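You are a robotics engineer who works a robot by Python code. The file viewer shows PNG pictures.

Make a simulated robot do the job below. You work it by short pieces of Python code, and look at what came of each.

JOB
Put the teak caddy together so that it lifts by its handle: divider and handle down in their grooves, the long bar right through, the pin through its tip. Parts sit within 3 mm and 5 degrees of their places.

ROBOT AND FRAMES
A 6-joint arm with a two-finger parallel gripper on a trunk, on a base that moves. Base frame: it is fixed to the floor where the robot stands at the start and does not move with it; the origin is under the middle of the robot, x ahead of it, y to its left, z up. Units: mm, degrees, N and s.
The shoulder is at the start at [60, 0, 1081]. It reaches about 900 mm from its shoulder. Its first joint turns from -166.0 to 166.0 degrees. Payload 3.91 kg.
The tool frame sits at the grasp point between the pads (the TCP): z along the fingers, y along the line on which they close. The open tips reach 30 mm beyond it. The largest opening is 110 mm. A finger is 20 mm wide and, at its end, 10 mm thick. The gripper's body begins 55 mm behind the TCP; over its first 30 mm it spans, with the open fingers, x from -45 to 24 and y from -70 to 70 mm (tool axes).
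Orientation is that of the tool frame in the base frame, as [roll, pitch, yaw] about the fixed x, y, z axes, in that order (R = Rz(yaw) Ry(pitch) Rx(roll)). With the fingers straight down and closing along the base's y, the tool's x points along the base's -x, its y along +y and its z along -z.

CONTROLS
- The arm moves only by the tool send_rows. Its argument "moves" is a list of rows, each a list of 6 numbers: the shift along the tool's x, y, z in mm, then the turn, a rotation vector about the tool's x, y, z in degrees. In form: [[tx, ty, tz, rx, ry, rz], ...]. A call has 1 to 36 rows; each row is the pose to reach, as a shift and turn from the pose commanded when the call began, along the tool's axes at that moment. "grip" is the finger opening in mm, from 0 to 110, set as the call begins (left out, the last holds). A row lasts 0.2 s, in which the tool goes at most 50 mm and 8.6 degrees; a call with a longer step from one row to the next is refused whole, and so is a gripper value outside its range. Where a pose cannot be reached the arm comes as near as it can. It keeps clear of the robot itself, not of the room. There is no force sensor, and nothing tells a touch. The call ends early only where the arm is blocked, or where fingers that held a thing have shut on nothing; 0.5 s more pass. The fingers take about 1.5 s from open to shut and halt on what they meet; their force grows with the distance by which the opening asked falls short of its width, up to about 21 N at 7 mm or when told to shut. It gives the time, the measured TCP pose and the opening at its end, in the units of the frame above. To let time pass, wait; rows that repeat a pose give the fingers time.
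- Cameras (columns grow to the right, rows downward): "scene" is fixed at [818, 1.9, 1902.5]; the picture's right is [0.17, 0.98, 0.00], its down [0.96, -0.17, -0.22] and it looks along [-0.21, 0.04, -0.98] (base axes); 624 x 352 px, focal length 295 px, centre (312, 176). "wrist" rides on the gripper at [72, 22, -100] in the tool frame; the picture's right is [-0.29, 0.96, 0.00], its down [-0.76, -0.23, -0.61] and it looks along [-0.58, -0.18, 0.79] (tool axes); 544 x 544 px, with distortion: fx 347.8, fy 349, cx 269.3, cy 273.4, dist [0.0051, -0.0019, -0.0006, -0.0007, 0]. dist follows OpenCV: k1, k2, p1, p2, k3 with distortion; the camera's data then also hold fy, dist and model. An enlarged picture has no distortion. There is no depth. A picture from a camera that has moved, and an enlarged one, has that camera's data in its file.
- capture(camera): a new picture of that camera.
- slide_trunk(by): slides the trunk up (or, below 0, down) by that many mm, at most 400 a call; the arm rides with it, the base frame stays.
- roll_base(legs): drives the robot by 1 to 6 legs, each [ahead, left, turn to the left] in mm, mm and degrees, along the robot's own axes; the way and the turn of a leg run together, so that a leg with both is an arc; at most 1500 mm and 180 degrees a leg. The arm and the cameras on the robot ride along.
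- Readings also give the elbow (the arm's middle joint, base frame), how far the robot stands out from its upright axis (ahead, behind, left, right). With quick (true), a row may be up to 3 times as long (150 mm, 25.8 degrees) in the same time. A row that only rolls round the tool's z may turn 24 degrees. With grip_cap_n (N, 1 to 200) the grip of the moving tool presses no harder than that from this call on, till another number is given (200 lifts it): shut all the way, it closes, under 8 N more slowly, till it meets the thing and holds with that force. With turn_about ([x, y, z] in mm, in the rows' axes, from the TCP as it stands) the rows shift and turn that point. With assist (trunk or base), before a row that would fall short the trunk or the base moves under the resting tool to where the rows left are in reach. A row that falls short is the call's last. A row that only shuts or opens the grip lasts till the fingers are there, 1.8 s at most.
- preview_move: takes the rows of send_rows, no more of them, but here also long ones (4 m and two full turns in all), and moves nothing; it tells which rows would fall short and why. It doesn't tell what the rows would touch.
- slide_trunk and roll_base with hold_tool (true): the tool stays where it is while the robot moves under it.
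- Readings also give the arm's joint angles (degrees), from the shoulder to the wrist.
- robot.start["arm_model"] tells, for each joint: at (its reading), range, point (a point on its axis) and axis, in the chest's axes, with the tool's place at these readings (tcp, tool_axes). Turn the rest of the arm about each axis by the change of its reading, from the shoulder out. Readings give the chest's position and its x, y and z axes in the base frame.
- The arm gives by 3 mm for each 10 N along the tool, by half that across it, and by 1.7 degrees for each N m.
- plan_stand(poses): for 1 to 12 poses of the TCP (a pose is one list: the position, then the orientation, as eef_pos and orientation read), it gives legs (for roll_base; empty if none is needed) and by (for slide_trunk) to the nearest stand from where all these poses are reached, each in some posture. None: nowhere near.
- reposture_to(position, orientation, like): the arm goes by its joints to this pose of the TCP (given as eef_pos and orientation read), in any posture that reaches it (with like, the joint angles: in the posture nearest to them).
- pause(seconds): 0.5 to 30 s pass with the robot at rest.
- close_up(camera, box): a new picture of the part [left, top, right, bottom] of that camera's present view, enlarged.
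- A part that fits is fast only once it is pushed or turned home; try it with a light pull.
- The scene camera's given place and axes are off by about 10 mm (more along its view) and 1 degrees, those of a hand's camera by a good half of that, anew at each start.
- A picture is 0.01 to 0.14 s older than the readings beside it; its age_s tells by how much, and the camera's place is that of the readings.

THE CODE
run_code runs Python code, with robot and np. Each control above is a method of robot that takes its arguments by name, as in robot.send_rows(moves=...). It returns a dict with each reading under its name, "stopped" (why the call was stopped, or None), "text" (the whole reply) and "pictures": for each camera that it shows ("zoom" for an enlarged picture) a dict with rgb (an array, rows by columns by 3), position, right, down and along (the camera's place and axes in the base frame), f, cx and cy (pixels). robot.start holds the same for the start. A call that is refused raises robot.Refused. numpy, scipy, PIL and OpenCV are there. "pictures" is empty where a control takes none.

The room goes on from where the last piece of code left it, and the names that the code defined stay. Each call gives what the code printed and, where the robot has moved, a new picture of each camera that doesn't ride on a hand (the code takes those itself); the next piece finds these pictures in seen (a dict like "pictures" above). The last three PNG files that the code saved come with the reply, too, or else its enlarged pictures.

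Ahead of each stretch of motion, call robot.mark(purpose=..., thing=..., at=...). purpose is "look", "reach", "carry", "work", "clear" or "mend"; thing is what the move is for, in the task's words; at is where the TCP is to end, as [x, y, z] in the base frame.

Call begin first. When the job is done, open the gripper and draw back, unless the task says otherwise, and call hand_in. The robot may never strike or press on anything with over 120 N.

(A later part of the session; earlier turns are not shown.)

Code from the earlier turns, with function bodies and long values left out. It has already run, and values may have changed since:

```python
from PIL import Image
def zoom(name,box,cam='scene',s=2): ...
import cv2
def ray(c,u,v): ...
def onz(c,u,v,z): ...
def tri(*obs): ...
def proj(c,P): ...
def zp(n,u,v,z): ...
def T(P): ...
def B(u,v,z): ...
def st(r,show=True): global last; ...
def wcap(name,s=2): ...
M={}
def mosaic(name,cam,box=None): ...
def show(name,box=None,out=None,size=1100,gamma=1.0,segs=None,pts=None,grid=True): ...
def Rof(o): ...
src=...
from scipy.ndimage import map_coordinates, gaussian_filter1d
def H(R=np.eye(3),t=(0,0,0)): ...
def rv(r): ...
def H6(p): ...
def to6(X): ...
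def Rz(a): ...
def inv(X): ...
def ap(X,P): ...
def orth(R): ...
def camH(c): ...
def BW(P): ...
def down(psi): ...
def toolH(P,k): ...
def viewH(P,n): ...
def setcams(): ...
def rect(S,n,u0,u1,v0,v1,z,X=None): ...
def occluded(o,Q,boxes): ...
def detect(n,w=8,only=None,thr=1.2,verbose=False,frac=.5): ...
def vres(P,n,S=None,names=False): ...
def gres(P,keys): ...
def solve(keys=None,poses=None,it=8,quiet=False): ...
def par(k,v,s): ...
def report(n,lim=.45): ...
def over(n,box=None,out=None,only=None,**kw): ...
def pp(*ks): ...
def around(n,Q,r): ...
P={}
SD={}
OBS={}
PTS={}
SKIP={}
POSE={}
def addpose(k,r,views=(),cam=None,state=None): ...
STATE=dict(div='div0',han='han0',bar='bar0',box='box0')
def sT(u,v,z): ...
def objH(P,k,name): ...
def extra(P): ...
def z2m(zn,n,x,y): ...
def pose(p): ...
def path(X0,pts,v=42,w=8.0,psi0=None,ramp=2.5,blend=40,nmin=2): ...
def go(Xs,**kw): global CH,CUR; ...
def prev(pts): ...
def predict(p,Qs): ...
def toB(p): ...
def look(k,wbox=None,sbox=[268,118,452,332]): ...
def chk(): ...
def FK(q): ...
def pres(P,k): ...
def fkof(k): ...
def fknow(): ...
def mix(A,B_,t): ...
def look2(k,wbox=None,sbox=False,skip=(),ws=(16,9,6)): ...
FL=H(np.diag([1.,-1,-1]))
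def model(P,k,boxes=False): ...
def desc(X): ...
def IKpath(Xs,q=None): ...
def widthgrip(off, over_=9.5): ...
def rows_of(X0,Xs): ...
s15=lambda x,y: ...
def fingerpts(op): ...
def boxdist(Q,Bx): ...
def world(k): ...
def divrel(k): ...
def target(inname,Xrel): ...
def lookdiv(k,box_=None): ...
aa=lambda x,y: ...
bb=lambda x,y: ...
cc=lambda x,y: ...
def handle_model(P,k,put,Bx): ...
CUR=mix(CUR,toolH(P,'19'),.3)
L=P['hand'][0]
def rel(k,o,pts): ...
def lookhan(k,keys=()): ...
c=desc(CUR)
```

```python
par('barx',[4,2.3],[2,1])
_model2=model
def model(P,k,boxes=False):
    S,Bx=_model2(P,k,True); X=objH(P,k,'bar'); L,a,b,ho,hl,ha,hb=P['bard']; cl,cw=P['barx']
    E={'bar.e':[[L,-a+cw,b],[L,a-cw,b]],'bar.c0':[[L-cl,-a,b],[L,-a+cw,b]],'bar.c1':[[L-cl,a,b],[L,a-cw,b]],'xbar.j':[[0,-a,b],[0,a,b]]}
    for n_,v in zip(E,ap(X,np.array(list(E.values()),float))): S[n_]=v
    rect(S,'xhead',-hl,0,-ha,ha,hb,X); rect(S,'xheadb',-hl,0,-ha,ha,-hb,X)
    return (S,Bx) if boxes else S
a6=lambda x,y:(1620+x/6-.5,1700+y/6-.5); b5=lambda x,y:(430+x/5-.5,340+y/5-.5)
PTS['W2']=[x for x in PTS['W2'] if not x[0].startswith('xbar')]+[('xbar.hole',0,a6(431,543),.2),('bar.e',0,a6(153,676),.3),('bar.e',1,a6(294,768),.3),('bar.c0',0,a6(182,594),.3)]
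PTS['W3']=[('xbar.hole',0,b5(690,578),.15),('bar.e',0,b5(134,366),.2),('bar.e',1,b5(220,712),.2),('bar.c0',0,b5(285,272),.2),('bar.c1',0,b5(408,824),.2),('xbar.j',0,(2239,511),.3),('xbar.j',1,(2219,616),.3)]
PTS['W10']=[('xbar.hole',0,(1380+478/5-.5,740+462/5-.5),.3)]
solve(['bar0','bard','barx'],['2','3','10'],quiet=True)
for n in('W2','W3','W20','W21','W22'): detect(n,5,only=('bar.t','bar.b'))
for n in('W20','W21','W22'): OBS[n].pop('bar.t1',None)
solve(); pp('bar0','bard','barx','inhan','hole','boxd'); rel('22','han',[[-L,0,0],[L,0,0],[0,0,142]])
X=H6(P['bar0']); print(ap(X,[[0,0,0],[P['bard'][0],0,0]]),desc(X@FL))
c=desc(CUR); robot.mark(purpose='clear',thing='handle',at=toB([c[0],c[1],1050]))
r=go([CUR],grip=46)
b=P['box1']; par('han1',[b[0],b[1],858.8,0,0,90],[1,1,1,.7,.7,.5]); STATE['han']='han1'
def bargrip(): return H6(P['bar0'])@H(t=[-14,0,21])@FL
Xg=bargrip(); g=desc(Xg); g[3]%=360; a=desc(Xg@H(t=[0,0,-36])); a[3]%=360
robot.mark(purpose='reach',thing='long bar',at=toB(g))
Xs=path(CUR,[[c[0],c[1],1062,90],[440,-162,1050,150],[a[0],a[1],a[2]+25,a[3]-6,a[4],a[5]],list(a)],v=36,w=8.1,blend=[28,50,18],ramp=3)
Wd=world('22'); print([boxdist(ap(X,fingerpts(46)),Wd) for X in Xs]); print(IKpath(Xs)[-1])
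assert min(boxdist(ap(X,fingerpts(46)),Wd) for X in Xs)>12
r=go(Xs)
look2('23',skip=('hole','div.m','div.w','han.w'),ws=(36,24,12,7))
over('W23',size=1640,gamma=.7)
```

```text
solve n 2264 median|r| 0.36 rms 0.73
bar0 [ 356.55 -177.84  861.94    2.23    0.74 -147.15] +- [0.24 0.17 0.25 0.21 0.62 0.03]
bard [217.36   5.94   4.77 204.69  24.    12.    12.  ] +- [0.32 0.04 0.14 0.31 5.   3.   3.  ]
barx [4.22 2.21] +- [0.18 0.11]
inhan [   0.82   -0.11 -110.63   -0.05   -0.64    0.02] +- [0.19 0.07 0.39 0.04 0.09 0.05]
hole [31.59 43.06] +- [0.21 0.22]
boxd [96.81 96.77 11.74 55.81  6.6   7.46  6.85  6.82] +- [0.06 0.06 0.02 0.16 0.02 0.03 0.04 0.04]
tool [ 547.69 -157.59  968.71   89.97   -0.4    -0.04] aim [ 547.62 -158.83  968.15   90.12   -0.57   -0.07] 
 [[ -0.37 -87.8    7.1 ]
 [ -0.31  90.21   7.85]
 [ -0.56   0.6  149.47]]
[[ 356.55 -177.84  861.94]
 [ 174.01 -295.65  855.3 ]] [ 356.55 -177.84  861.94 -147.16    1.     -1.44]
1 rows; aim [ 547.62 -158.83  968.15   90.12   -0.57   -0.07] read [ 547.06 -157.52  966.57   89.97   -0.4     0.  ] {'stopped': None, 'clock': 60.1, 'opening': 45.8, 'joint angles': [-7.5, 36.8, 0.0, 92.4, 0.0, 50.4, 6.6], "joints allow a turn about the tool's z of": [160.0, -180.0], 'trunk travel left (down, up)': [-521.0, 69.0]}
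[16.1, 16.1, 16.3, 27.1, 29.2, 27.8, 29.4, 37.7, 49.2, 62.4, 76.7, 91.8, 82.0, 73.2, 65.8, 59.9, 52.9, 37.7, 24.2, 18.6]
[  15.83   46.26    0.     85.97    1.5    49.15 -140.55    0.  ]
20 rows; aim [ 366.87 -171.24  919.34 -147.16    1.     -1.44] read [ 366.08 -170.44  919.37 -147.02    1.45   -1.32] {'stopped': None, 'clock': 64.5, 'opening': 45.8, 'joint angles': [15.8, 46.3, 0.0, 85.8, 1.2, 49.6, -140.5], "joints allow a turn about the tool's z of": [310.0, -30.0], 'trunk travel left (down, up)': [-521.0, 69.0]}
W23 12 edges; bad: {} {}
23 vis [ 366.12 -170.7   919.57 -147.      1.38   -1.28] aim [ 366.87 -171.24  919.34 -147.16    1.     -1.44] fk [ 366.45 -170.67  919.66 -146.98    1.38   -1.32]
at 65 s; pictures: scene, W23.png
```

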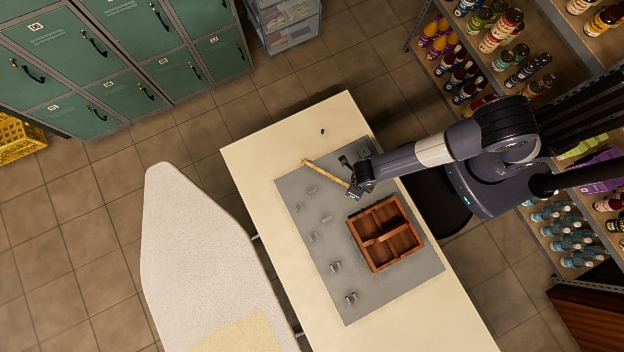

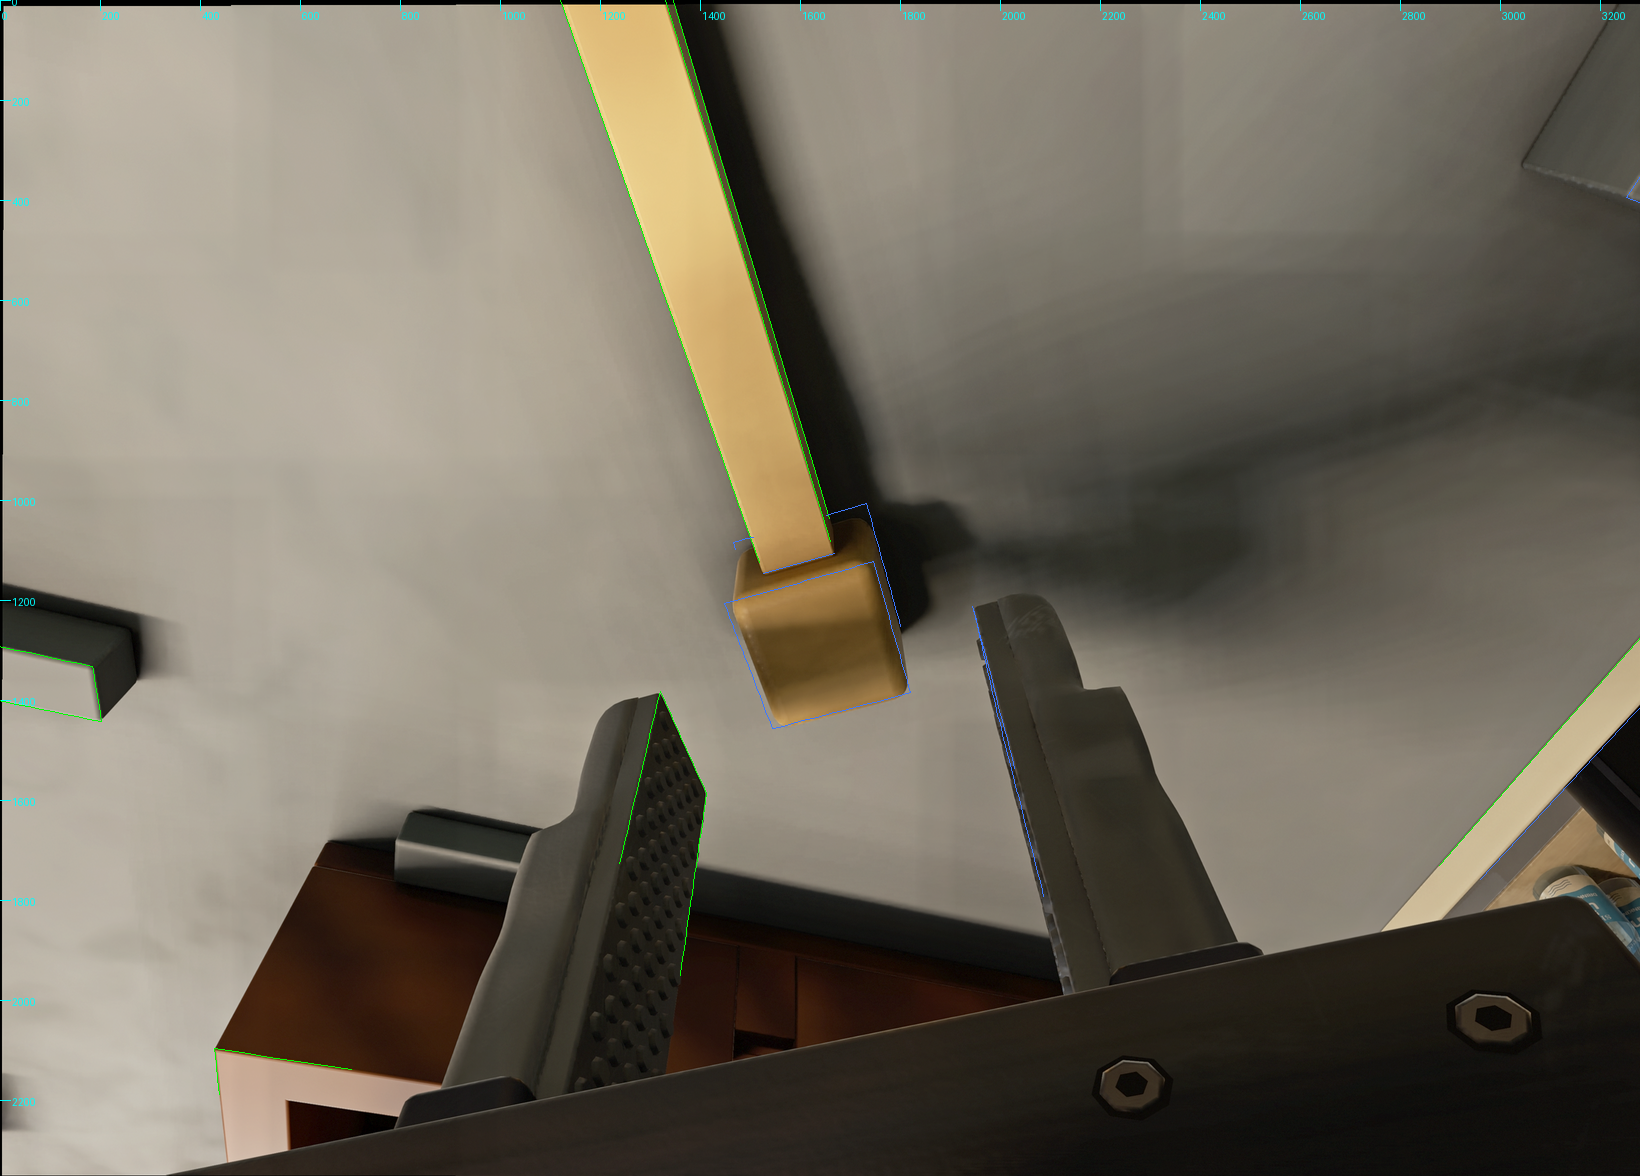

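```python
_extra=extra
def extra(P):
    X=H6(P['bar0']); return np.r_[_extra(P),np.degrees(X[2,1])/.15]
SKIP['W23']=tuple(s for s in SKIP['W23'] if s!='hole'); detect('W23',6); solve(); pp('bar0','bard','hole'); report('W23',.25)
def bargrip(): return H6(P['bar0'])@H(t=[-13.3,0,21.5])@FL
CUR=mix(CUR,toolH(P,'23'),.4); g=desc(bargrip()); print(g)
r=go(path(CUR,[list(g)],v=13,ramp=3))
SB=[280,140,384,198]
look2('24',sbox=SB,skip=('hole','div','han'),ws=(24,12,7))
r=go([CUR,CUR,CUR],grip=0)
look('25',sbox=SB)
over('W25',size=1640,gamma=.7); over('S25',size=1248)
```

```text
solve n 2315 median|r| 0.35 rms 0.72
bar0 [ 356.58 -177.86  861.96    2.27    0.68 -147.16] +- [0.24 0.17 0.24 0.12 0.18 0.03]
bard [217.39   5.94   4.8  204.72  24.    12.    12.  ] +- [0.31 0.03 0.13 0.3  5.   3.   3.  ]
hole [31.67 43.14] +- [0.2  0.21]
W23 12 edges; bad: {} {}
[ 367.2  -171.02  883.86 -147.17    0.97   -1.48]
6 rows; aim [ 367.2  -171.02  883.86 -147.17    0.97   -1.48] read [ 367.22 -170.78  883.2  -147.23    0.84   -1.48] {'stopped': None, 'clock': 66.1, 'opening': 45.8, 'joint angles': [15.9, 50.4, 0.0, 86.5, 1.8, 44.4, -141.0], "joints allow a turn about the tool's z of": [310.0, -30.0], 'trunk travel left (down, up)': [-521.0, 69.0]}
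W24 6 edges; bad: {} {}
24 vis [ 367.85 -170.23  883.57 -147.12    0.88   -1.52] aim [ 367.2  -171.02  883.86 -147.17    0.97   -1.48] fk [ 367.13 -169.72  883.32 -147.09    0.89   -1.54]
3 rows; aim [ 367.2  -171.02  883.86 -147.17    0.97   -1.48] read [ 366.68 -170.81  883.7  -147.03    0.84   -1.48] {'stopped': None, 'clock': 67.3, 'opening': 22.8, 'joint angles': [15.9, 50.3, 0.0, 86.4, 1.7, 44.5, -140.9], "joints allow a turn about the tool's z of": [310.0, -30.0], 'trunk travel left (down, up)': [-521.0, 69.0]}
at 67 s; pictures: scene, W25.png, S25.png
```

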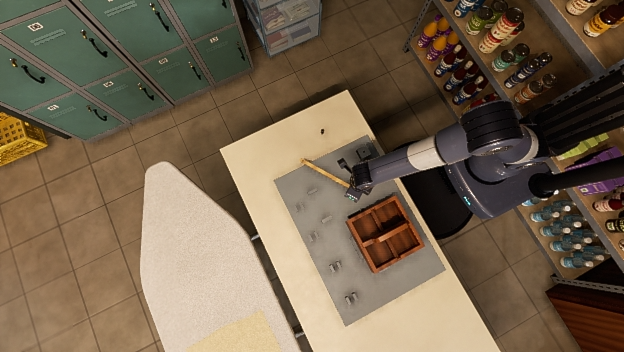

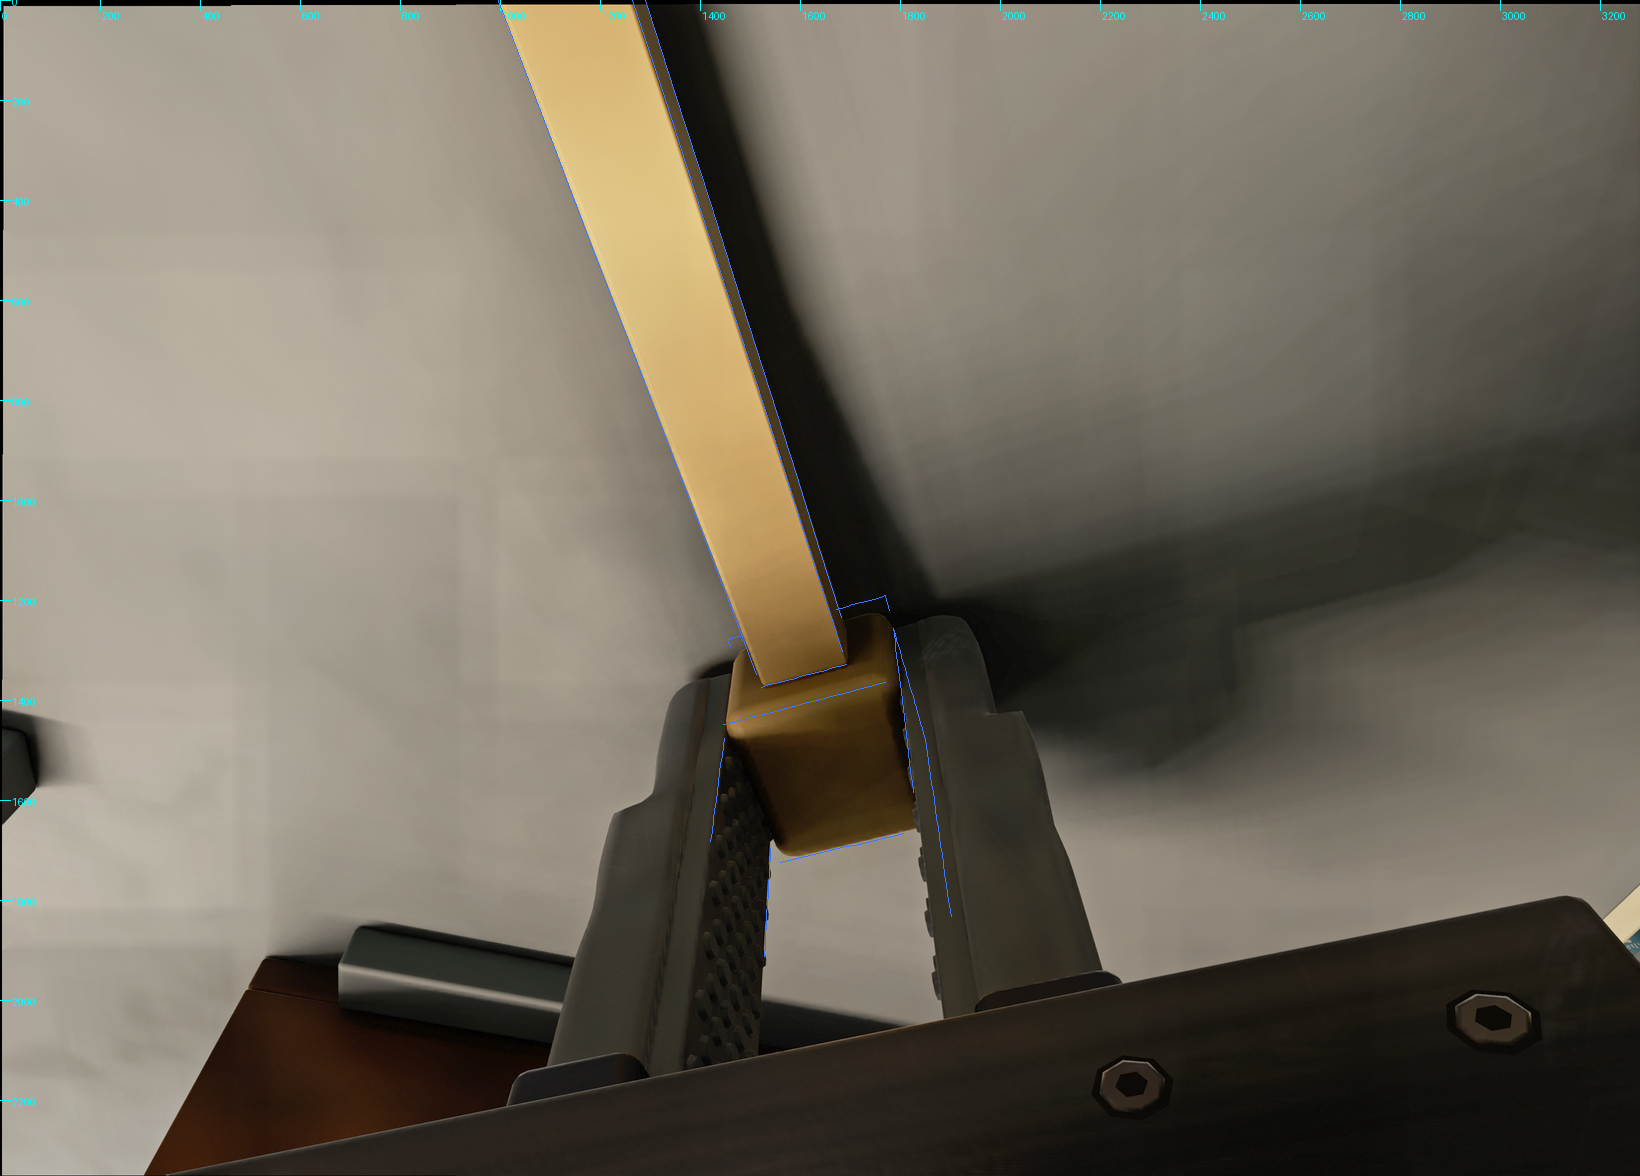

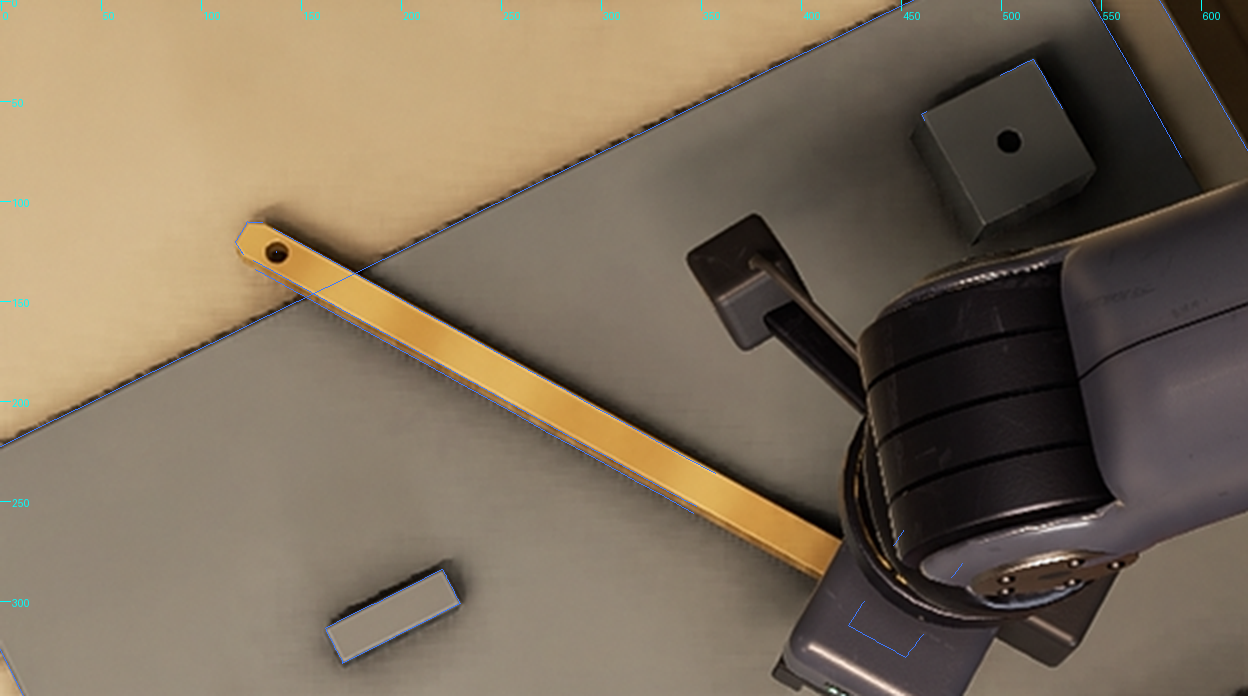

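```python
b=P['box1']; robot.mark(purpose='carry',thing='long bar',at=toB([b[0]-96.8-13.3,b[1],909.5]))
c=desc(CUR); r=go(path(CUR,[[c[0],c[1],c[2]+55,c[3],0,0]],v=16,ramp=3))
par('inbar',[13.3,0,-21.5,0,0,0],[1,.3,.4,.2,3,.3]); STATE['bar']='inbar'
look('26',sbox=SB); POSE['26']['H0']=toolH(P,'23')@inv(fkof('23'))@fkof('26'); setcams()
def wedges(n,ref='26'):
    """sub-pixel columns of the shaft's edges in the wrist mosaic, along fixed rows"""
    m=M[n]; g=cv2.GaussianBlur(m['rgb'].astype(np.float32),(0,0),1); s=g[...,0]-g[...,2]; out=[]
    for (x0,y0,x1,y1,sg) in[(1012,40,1500,1300,1),(1275,40,1672,1260,-1)]:
        ys=np.arange(y0,y1,4); xs=[]
        for y in ys:
            xc=int(x0+(x1-x0)*(y-y0)/(y1-y0)); d=sg*np.gradient(s[y,xc-22:xc+23]); i=np.clip(d.argmax(),2,len(d)-3); w_=d[i-2:i+3].clip(0); xs.append(xc-22+i+(w_*np.arange(-2,3)).sum()/w_.sum())
        xs=np.array(xs); k=np.ones(len(xs),bool)
        for _ in range(5): c_=np.polyfit(ys[k],xs[k],1); e=xs-np.polyval(c_,ys); k=np.abs(e)<max(.6,2*np.median(np.abs(e)))
        out+=list(np.polyval(c_,[40,1260]))
    return np.array(out)
for n in('W25','W26'): print(n,wedges(n))
a=M['W25']['rgb']; b_=M['W26']['rgb']
def gam(x): return (255*(x/255.)**.6).astype(np.uint8)
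Image.fromarray(np.hstack([gam(a[1180:1780,1400:1880]),gam(b_[1180:1780,1400:1880])])).resize((1440,900),Image.LANCZOS).save('a.png')
Image.fromarray(np.vstack([a[10:130,960:1380],b_[10:130,960:1380]])).resize((1260,720),Image.LANCZOS).save('b.png'); over('S26',size=1248)
```

```text
7 rows; aim [ 367.2  -171.02  938.86 -147.17    0.      0.  ] read [ 367.72 -169.26  936.8  -147.13    0.08    0.05] {'stopped': None, 'clock': 69.0, 'opening': 22.8, 'joint angles': [15.2, 43.3, 0.0, 87.2, -0.1, 49.5, -138.9], "joints allow a turn about the tool's z of": [310.0, -30.0], 'trunk travel left (down, up)': [-521.0, 69.0]}
W25 [1010.21 1482.14 1275.52 1672.62]
W26 [1010.42 1482.22 1275.42 1672.58]
at 69 s; pictures: scene, a.png, b.png, S26.png
```

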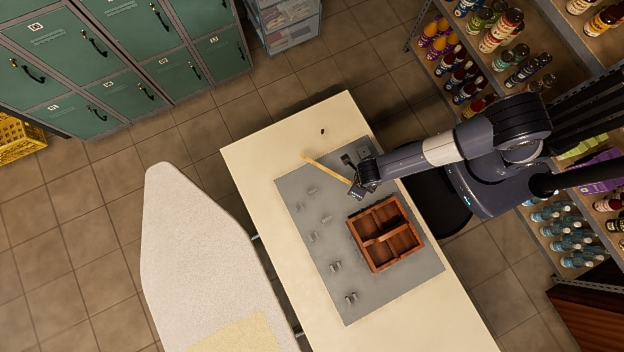

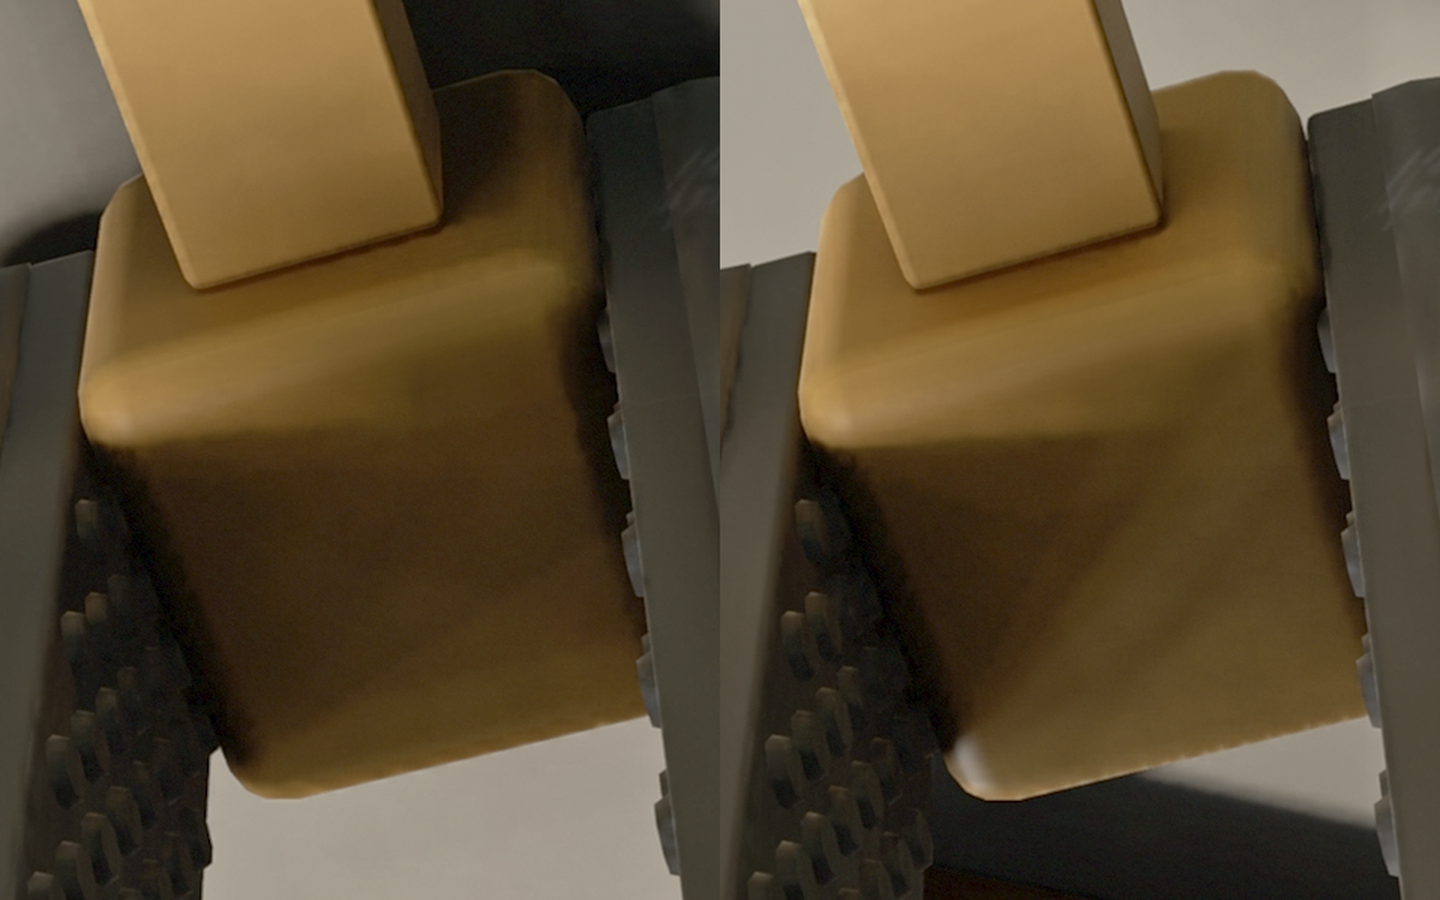

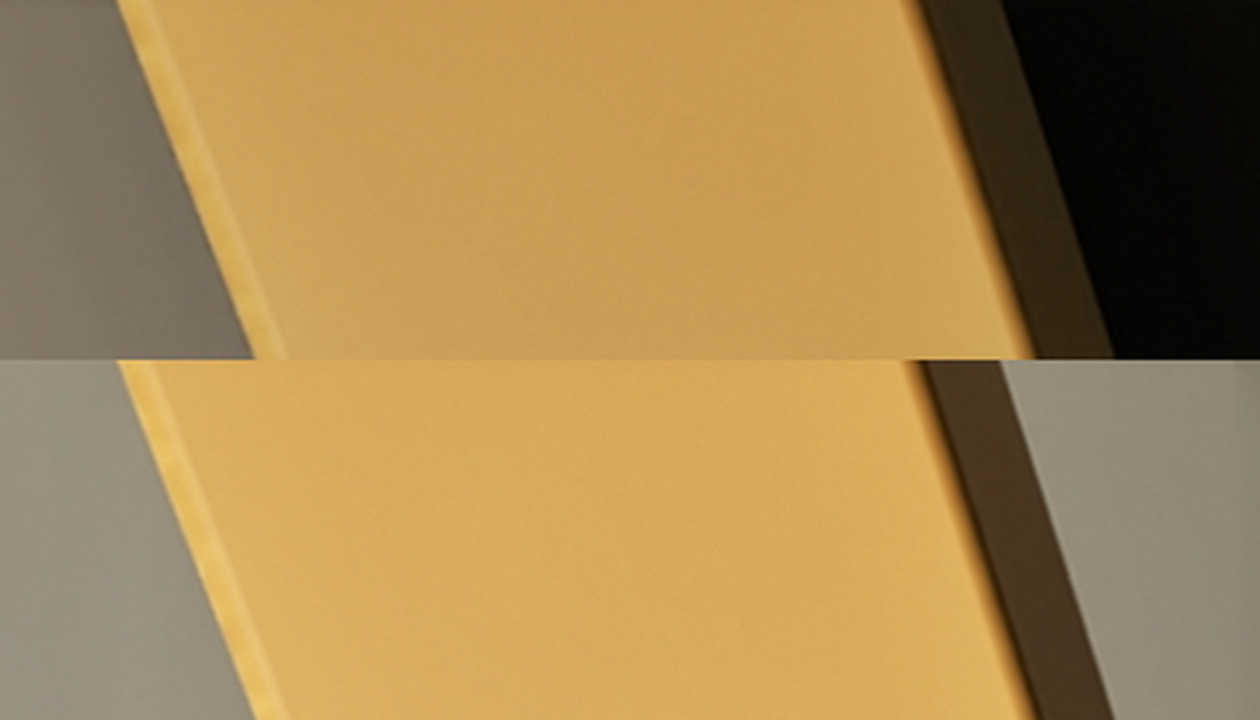

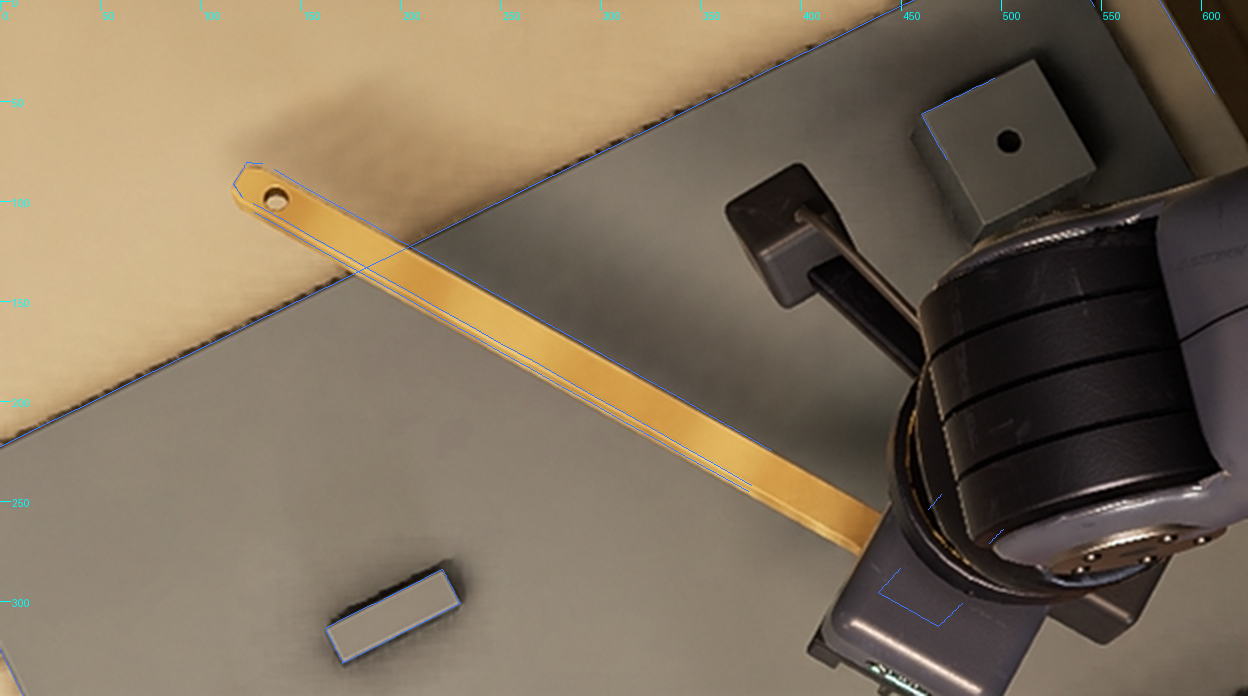

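```python
POSE['25']['state']['bar']='inbar'
def extra(P):
    X=H6(P['bar0']); Y=objH(P,'25','bar'); q=[[0,0,0],[187.5,0,0]]; d=ap(Y,q)-ap(X,q)
    return np.r_[_extra(P),np.degrees(X[2,1])/.15,d[0,2]/.12,d[1,2]/.05,d[:,:2].ravel()/.35,(ap(X,[187.5,0,-5])[2]-850.9)/.3]
src2=src[src.index('def pres'):src.index('def gres')].replace('def pres','def _pres').replace("out.append(to6(inv(q['eef'])@X)/sg)","out.append(to6(inv(q['eef'])@X)/np.array([.8,.8,.8,.07,.07,.07]))"); exec(src2)
for k in('25','26'):
    SKIP['W'+k]=('f.t','f.n1','f.f','div','han')
    for w in(24,12,7): detect('W'+k,w); solve(['tool'+k,'inbar'],[k],quiet=True)
    detect('S'+k,3,only=('bar.t','bar.e'))
    PTS['W'+k]=[('xbar.j',0,(1400+190/1.5-.5,1180+293/1.5-.5),.2),('xbar.j',1,(1400+443/1.5-.5,1180+224/1.5-.5),.2)]
PTS['S25']=[('xbar.hole',0,(276.5/2-.5,252/2-.5),.25)]; PTS['S26']=[('xbar.hole',0,(276.5/2-.5,198.5/2-.5),.25)]
solve(); pp('inbar','bar0','bard','hole','box1'); report('W26',.3); report('S26',.3); report('S25',.3)
Lb=P['bard'][0]; Lu=P['boxd'][0]; hz=P['hole'].mean()
def bartarget(x,dz=0,dv=0): return target('inbar',H(t=[-P['boxd'][0]-P['bard'][0]+x,dv,P['hole'].mean()+dz]))
CUR=mix(CUR,toolH(P,'26'),.3); t_=desc(bartarget(-7)); print(desc(toolH(P,'26')),t_)
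Xs=path(CUR,[[222,-160,950,35],[t_[0]-22,t_[1],t_[2]+3,*t_[3:]],list(t_)],psi0=213,v=14,w=8.2,blend=[15,10],ramp=4)
shaft=np.array([[x,y,-5] for x in np.linspace(0,Lb,45) for y in(-6,6)]); Wb=[b_ for b_ in world('26') if not np.allclose(b_[0],objH(P,'26','bar'))]
print(len(Xs),[boxdist(ap(X@FL@H6(P['inbar']),shaft),Wb) for X in Xs]); print(ap(np.eye(4),[ap(X@FL@H6(P['inbar']),[Lb,0,0]) for X in Xs]).max(0))
print(robot.preview_move(moves=rows_of(CUR,Xs))['text'])
```

```text
solve n 2458 median|r| 0.37 rms 2.47
inbar [ 13.59  -0.04 -21.8   -0.04   0.16   0.13] +- [0.28 0.08 0.28 0.19 0.09 0.06]
bar0 [ 356.55 -177.99  862.02    2.36    0.71 -147.14] +- [0.22 0.16 0.22 0.11 0.18 0.03]
bard [217.65   5.92   4.83 204.71  24.    12.    12.  ] +- [0.28 0.03 0.11 0.27 5.   3.   3.  ]
hole [31.73 43.2 ] +- [0.19 0.2 ]
box1 [ 548.33 -158.89  850.6    -0.     -0.      0.01] +- [0.2  0.12 0.01 0.01 0.01 0.02]
W26 14 edges; bad: {} {('xbar.j', 0): [10.96, -3.51], ('xbar.j', 1): [-11.54, 2.58]}
S26 2 edges; bad: {} {}
S25 3 edges; bad: {} {}
[ 368.34 -169.87  938.3  -147.13    0.03    0.1 ] [ 213.2  -158.86  909.82   -0.13    0.04   -0.16]
31 [61.6, 61.8, 62.2, 40.0, 23.1, 23.6, 35.1, 53.7, 46.5, 42.2, 41.1, 41.5, 42.0, 42.5, 43.0, 43.6, 44.1, 44.6, 45.1, 45.7, 46.2, 46.7, 46.6, 39.8, 25.8, 22.3, 23.6, 23.4, 14.6, 9.1, 7.0]
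[444.5   67.96 926.51]
every row is in reach
at 69 s; pictures: scene
```

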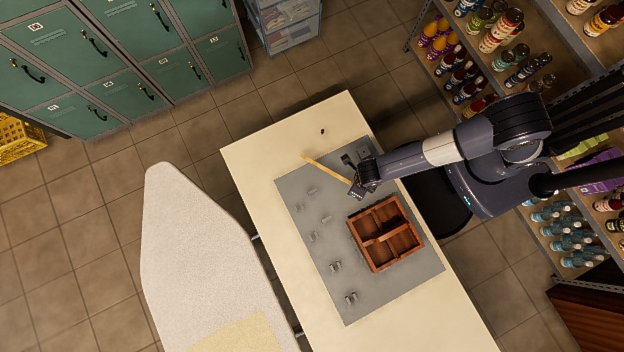

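```python
for k in('25','26'): PTS['W'+k]=[(a_,1-i,p_,s_) for a_,i,p_,s_ in PTS['W'+k]]
solve(); pp('inbar'); report('W26',.3)
pt=tri((M['W2'],*z2m('w2_pin','W2',508,645)),(M['S2'],328,362)); pb=tri((M['W2'],*z2m('w2_pin','W2',567,410)),(M['S2'],325.5,386)); print('pin',pt,pb)
assert pt[0][2]<897
t_=desc(bartarget(-7))
Xs=path(CUR,[[222,-160,950,35],[t_[0]-22,t_[1],t_[2]+3,*t_[3:]],list(t_)],psi0=213,v=14,w=8.2,blend=[15,10],ramp=4)
r=go(Xs)
def barrel(k):
    X=inv(objH(P,k,'box'))@objH(P,k,'bar'); o=np.array([-P['boxd'][0],0,P['hole'].mean()]); q=ap(X,[[P['bard'][0],0,0],[0,0,0]])-o
    print('tool',desc(toolH(P,k)),'aim',desc(CUR),'\n tip',q[0],'head',q[1],'sd',SD['tool'+k]); return q
def lookbar(k,keys=(),sbox=[316,160,420,218],only=('bar.t','bar.e')):
    look(k,sbox=sbox); SKIP['W'+k]=('f.t','f.n1','f.f','div.n','div.f','div.m','div.w','han.w')
    POSE[k]['H0']=fknow(); setcams()
    for w in(30,16,8): detect('W'+k,w); solve(['tool'+k,*keys],[k],quiet=True)
    if only: detect('S'+k,3,only=only); solve(['tool'+k,*keys],[k],quiet=True); report('S'+k,.3)
    report('W'+k,.3); print('edges in hand',wedges('W'+k)-wedges('W25')); return barrel(k)
q=lookbar('27')
over('W27',size=1640,gamma=.7); over('S27',size=1248,gamma=.7)
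```

```text
solve n 2458 median|r| 0.36 rms 0.74
inbar [ 13.15  -0.09 -21.62  -0.01   0.16   0.15] +- [0.17 0.08 0.26 0.19 0.09 0.06]
W26 14 edges; bad: {} {}
pin (array([ 117.78, -173.3 ,  881.69]), [0.03, 0.03]) (array([ 117.42, -172.33,  837.1 ]), [0.24, 0.24])
31 rows; aim [ 213.36 -158.82  909.66   -0.14    0.01   -0.16] read [ 211.03 -158.53  909.16    0.08   -0.2    -0.  ] {'stopped': None, 'clock': 75.5, 'opening': 22.8, 'joint angles': [32.4, 52.8, 0.0, 74.9, 0.2, 52.1, 56.5], "joints allow a turn about the tool's z of": [110.0, -230.0], 'trunk travel left (down, up)': [-521.0, 69.0]}
S27 2 edges; bad: {} {}
W27 10 edges; bad: {'f.n0': [0.45, 0.42]} {}
edges in hand [ 2.14  1.25 -0.23 23.33]
tool [ 211.73 -159.01  908.6     0.12   -0.26   -0.02] aim [ 213.36 -158.82  909.66   -0.14    0.01   -0.16] 
 tip [-8.68  0.79 -1.64] head [-226.63   -0.23   -1.1 ] sd [0.09 0.16 0.2  0.04 0.05 0.04]
at 76 s; pictures: scene, W27.png, S27.png
```

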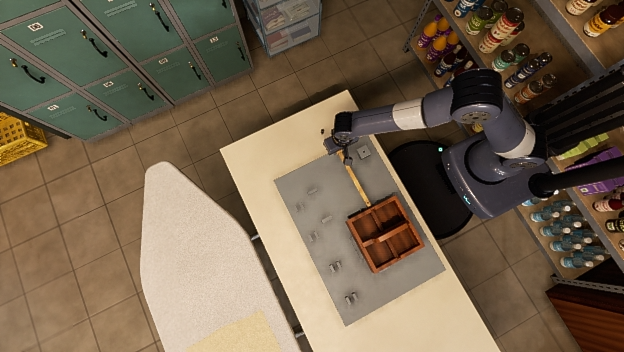

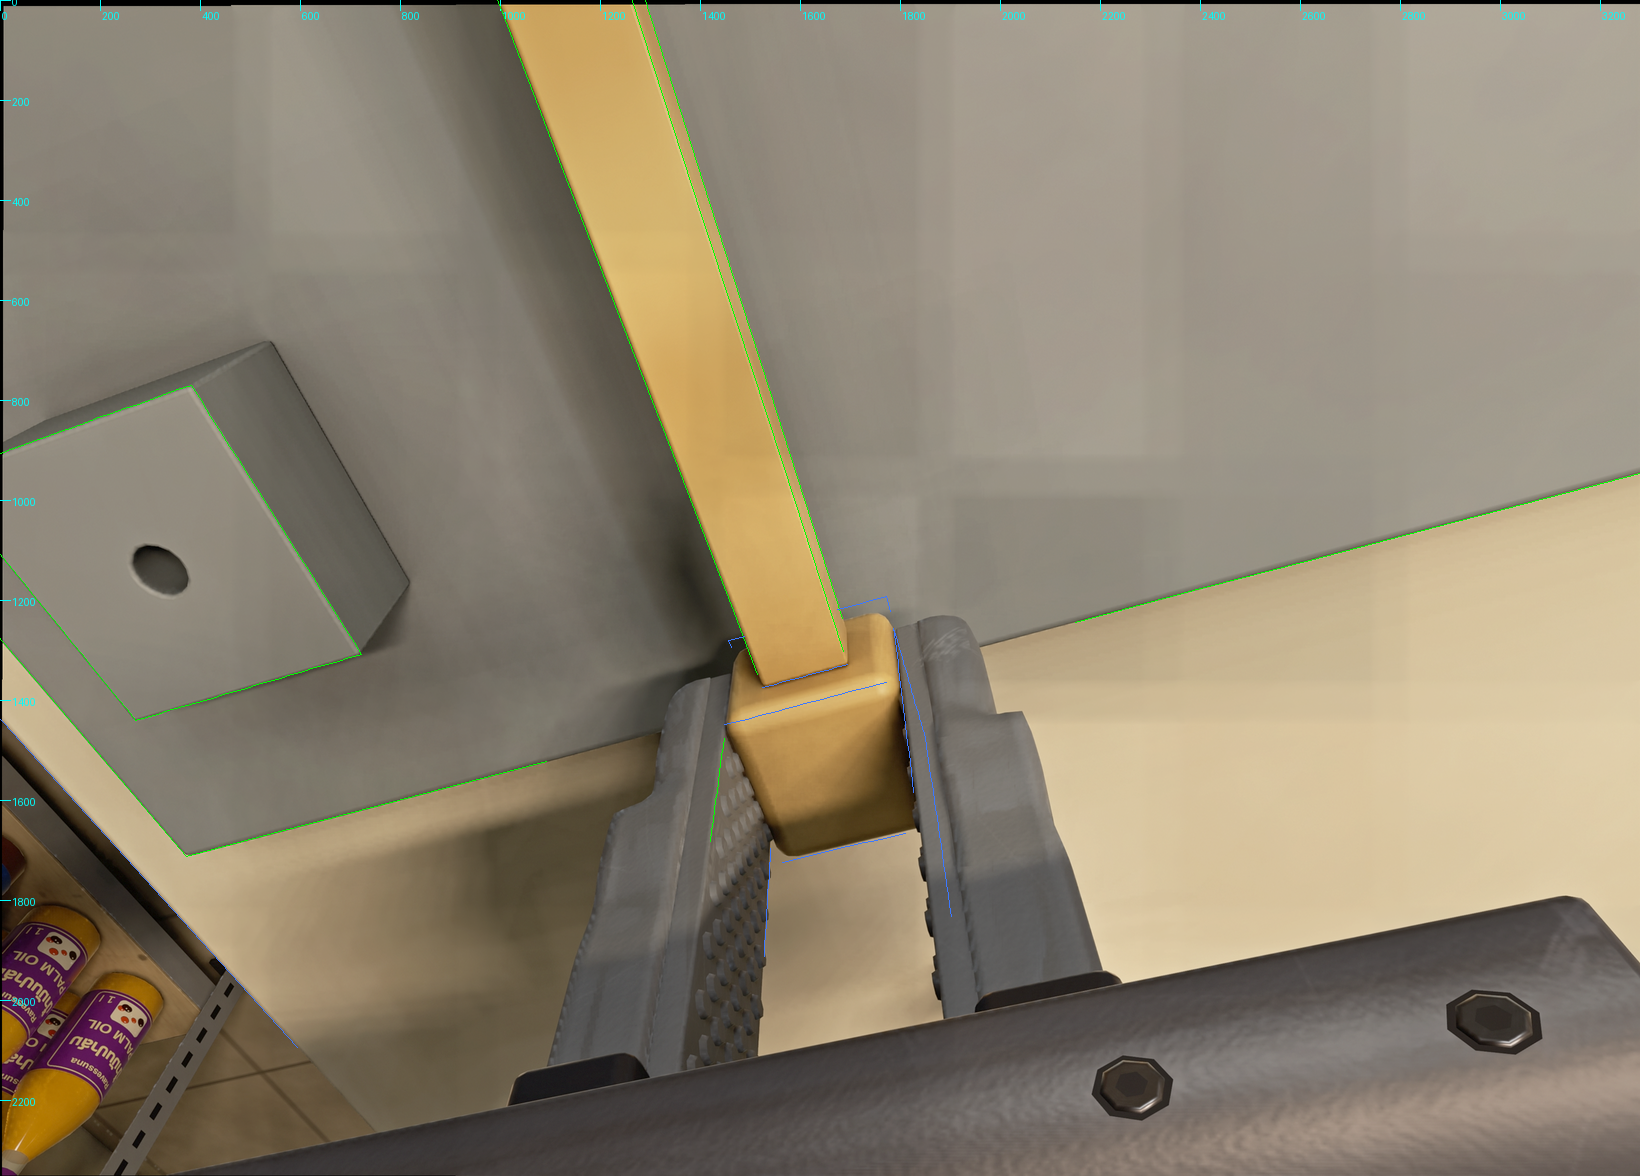

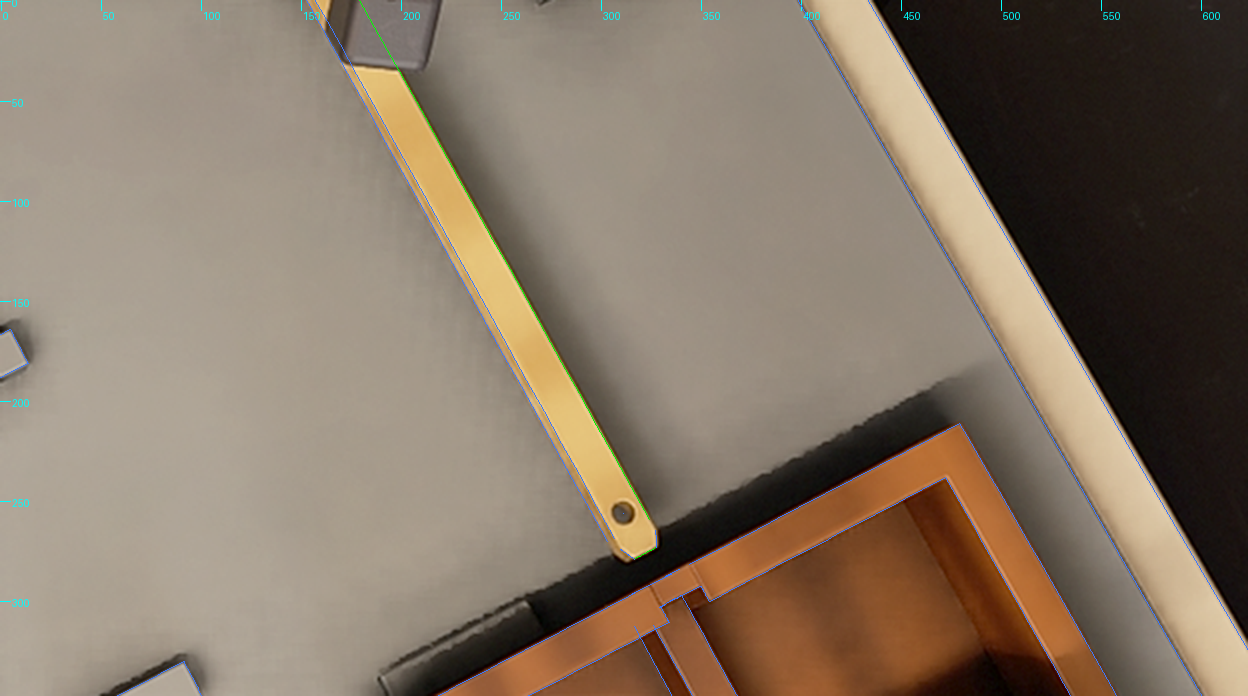

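```python
def prof(n,x0,y0,x1,y1,ya,yb,w=16):
    g=M[n]['rgb'].astype(np.float32); ys=np.arange(ya,yb); xs=x0+(x1-x0)*(ys-y0)/(y1-y0); off=np.arange(-w,w+.01,.25)
    return off,np.stack([map_coordinates(g[...,c],[ys[:,None]+0*off,xs[:,None]+off],order=1).mean(0) for c in range(3)],-1)
def sil(n):
    out=[]
    for ln,sg in(((1010.3,40,1482.2,1260),1),((1303,40,1678,1220),-1)):
        for ya,yb in((20,140),(560,680),(1080,1200)):
            off,p=prof(n,*ln,ya,yb)
            if sg<0: off,p=off[::-1],p[::-1]
            bg=p[16:40].mean(0); d=np.linalg.norm(p-bg,axis=1); gr=np.linalg.norm(np.gradient(p,axis=0),axis=1)
            i0=np.argmax(d>8); j=i0-4+np.argmax(gr[i0-4:i0+9]); w_=gr[j-4:j+5]; out.append((off[j-4:j+5]*w_).sum()/w_.sum())
    return np.array(out)
for n in('W25','W26','W27'): print(n,sil(n))
ims=[]
for n in('W25','W26','W27'):
    a=M[n]['rgb']; ims.append(np.hstack([a[20:70,985:1045],a[20:70,1262:1322],a[1200:1250,1440:1500],a[1150:1200,1625:1685],gam(a[1670:1720,1570:1630])]))
Image.fromarray(np.vstack(ims)).resize((1500,750),Image.BICUBIC).save('a.png')
# sensitivity of these columns to 0.1 degree of sag
def cols(dp):
    X=toolH(P,'27')@FL@H(t=[0,0,-21])@H(rv([0,dp,0]))@H(t=[0,0,21])@H6(P['inbar']); o=[]
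    for y,z in((5.9,4.8),(-5.9,-4.8)):
        q=proj(M['W27'],ap(X,[[0,y,z],[60,y,z]])); o+=list(np.polyval(np.polyfit(q[:,1],q[:,0],1),[80,620,1140]))
    return np.array(o)
print(cols(.1)-cols(0))
```

```text
W25 [-0.24 -0.37 -0.32 -0.21  0.96  1.81]
W26 [-0.03 -0.2  -0.03 -0.3   0.71  1.72]
W27 [2.19 1.63 1.49 0.5  1.27 2.03]
[0.76 0.48 0.2  0.36 0.22 0.07]
at 76 s; pictures: a.png
```

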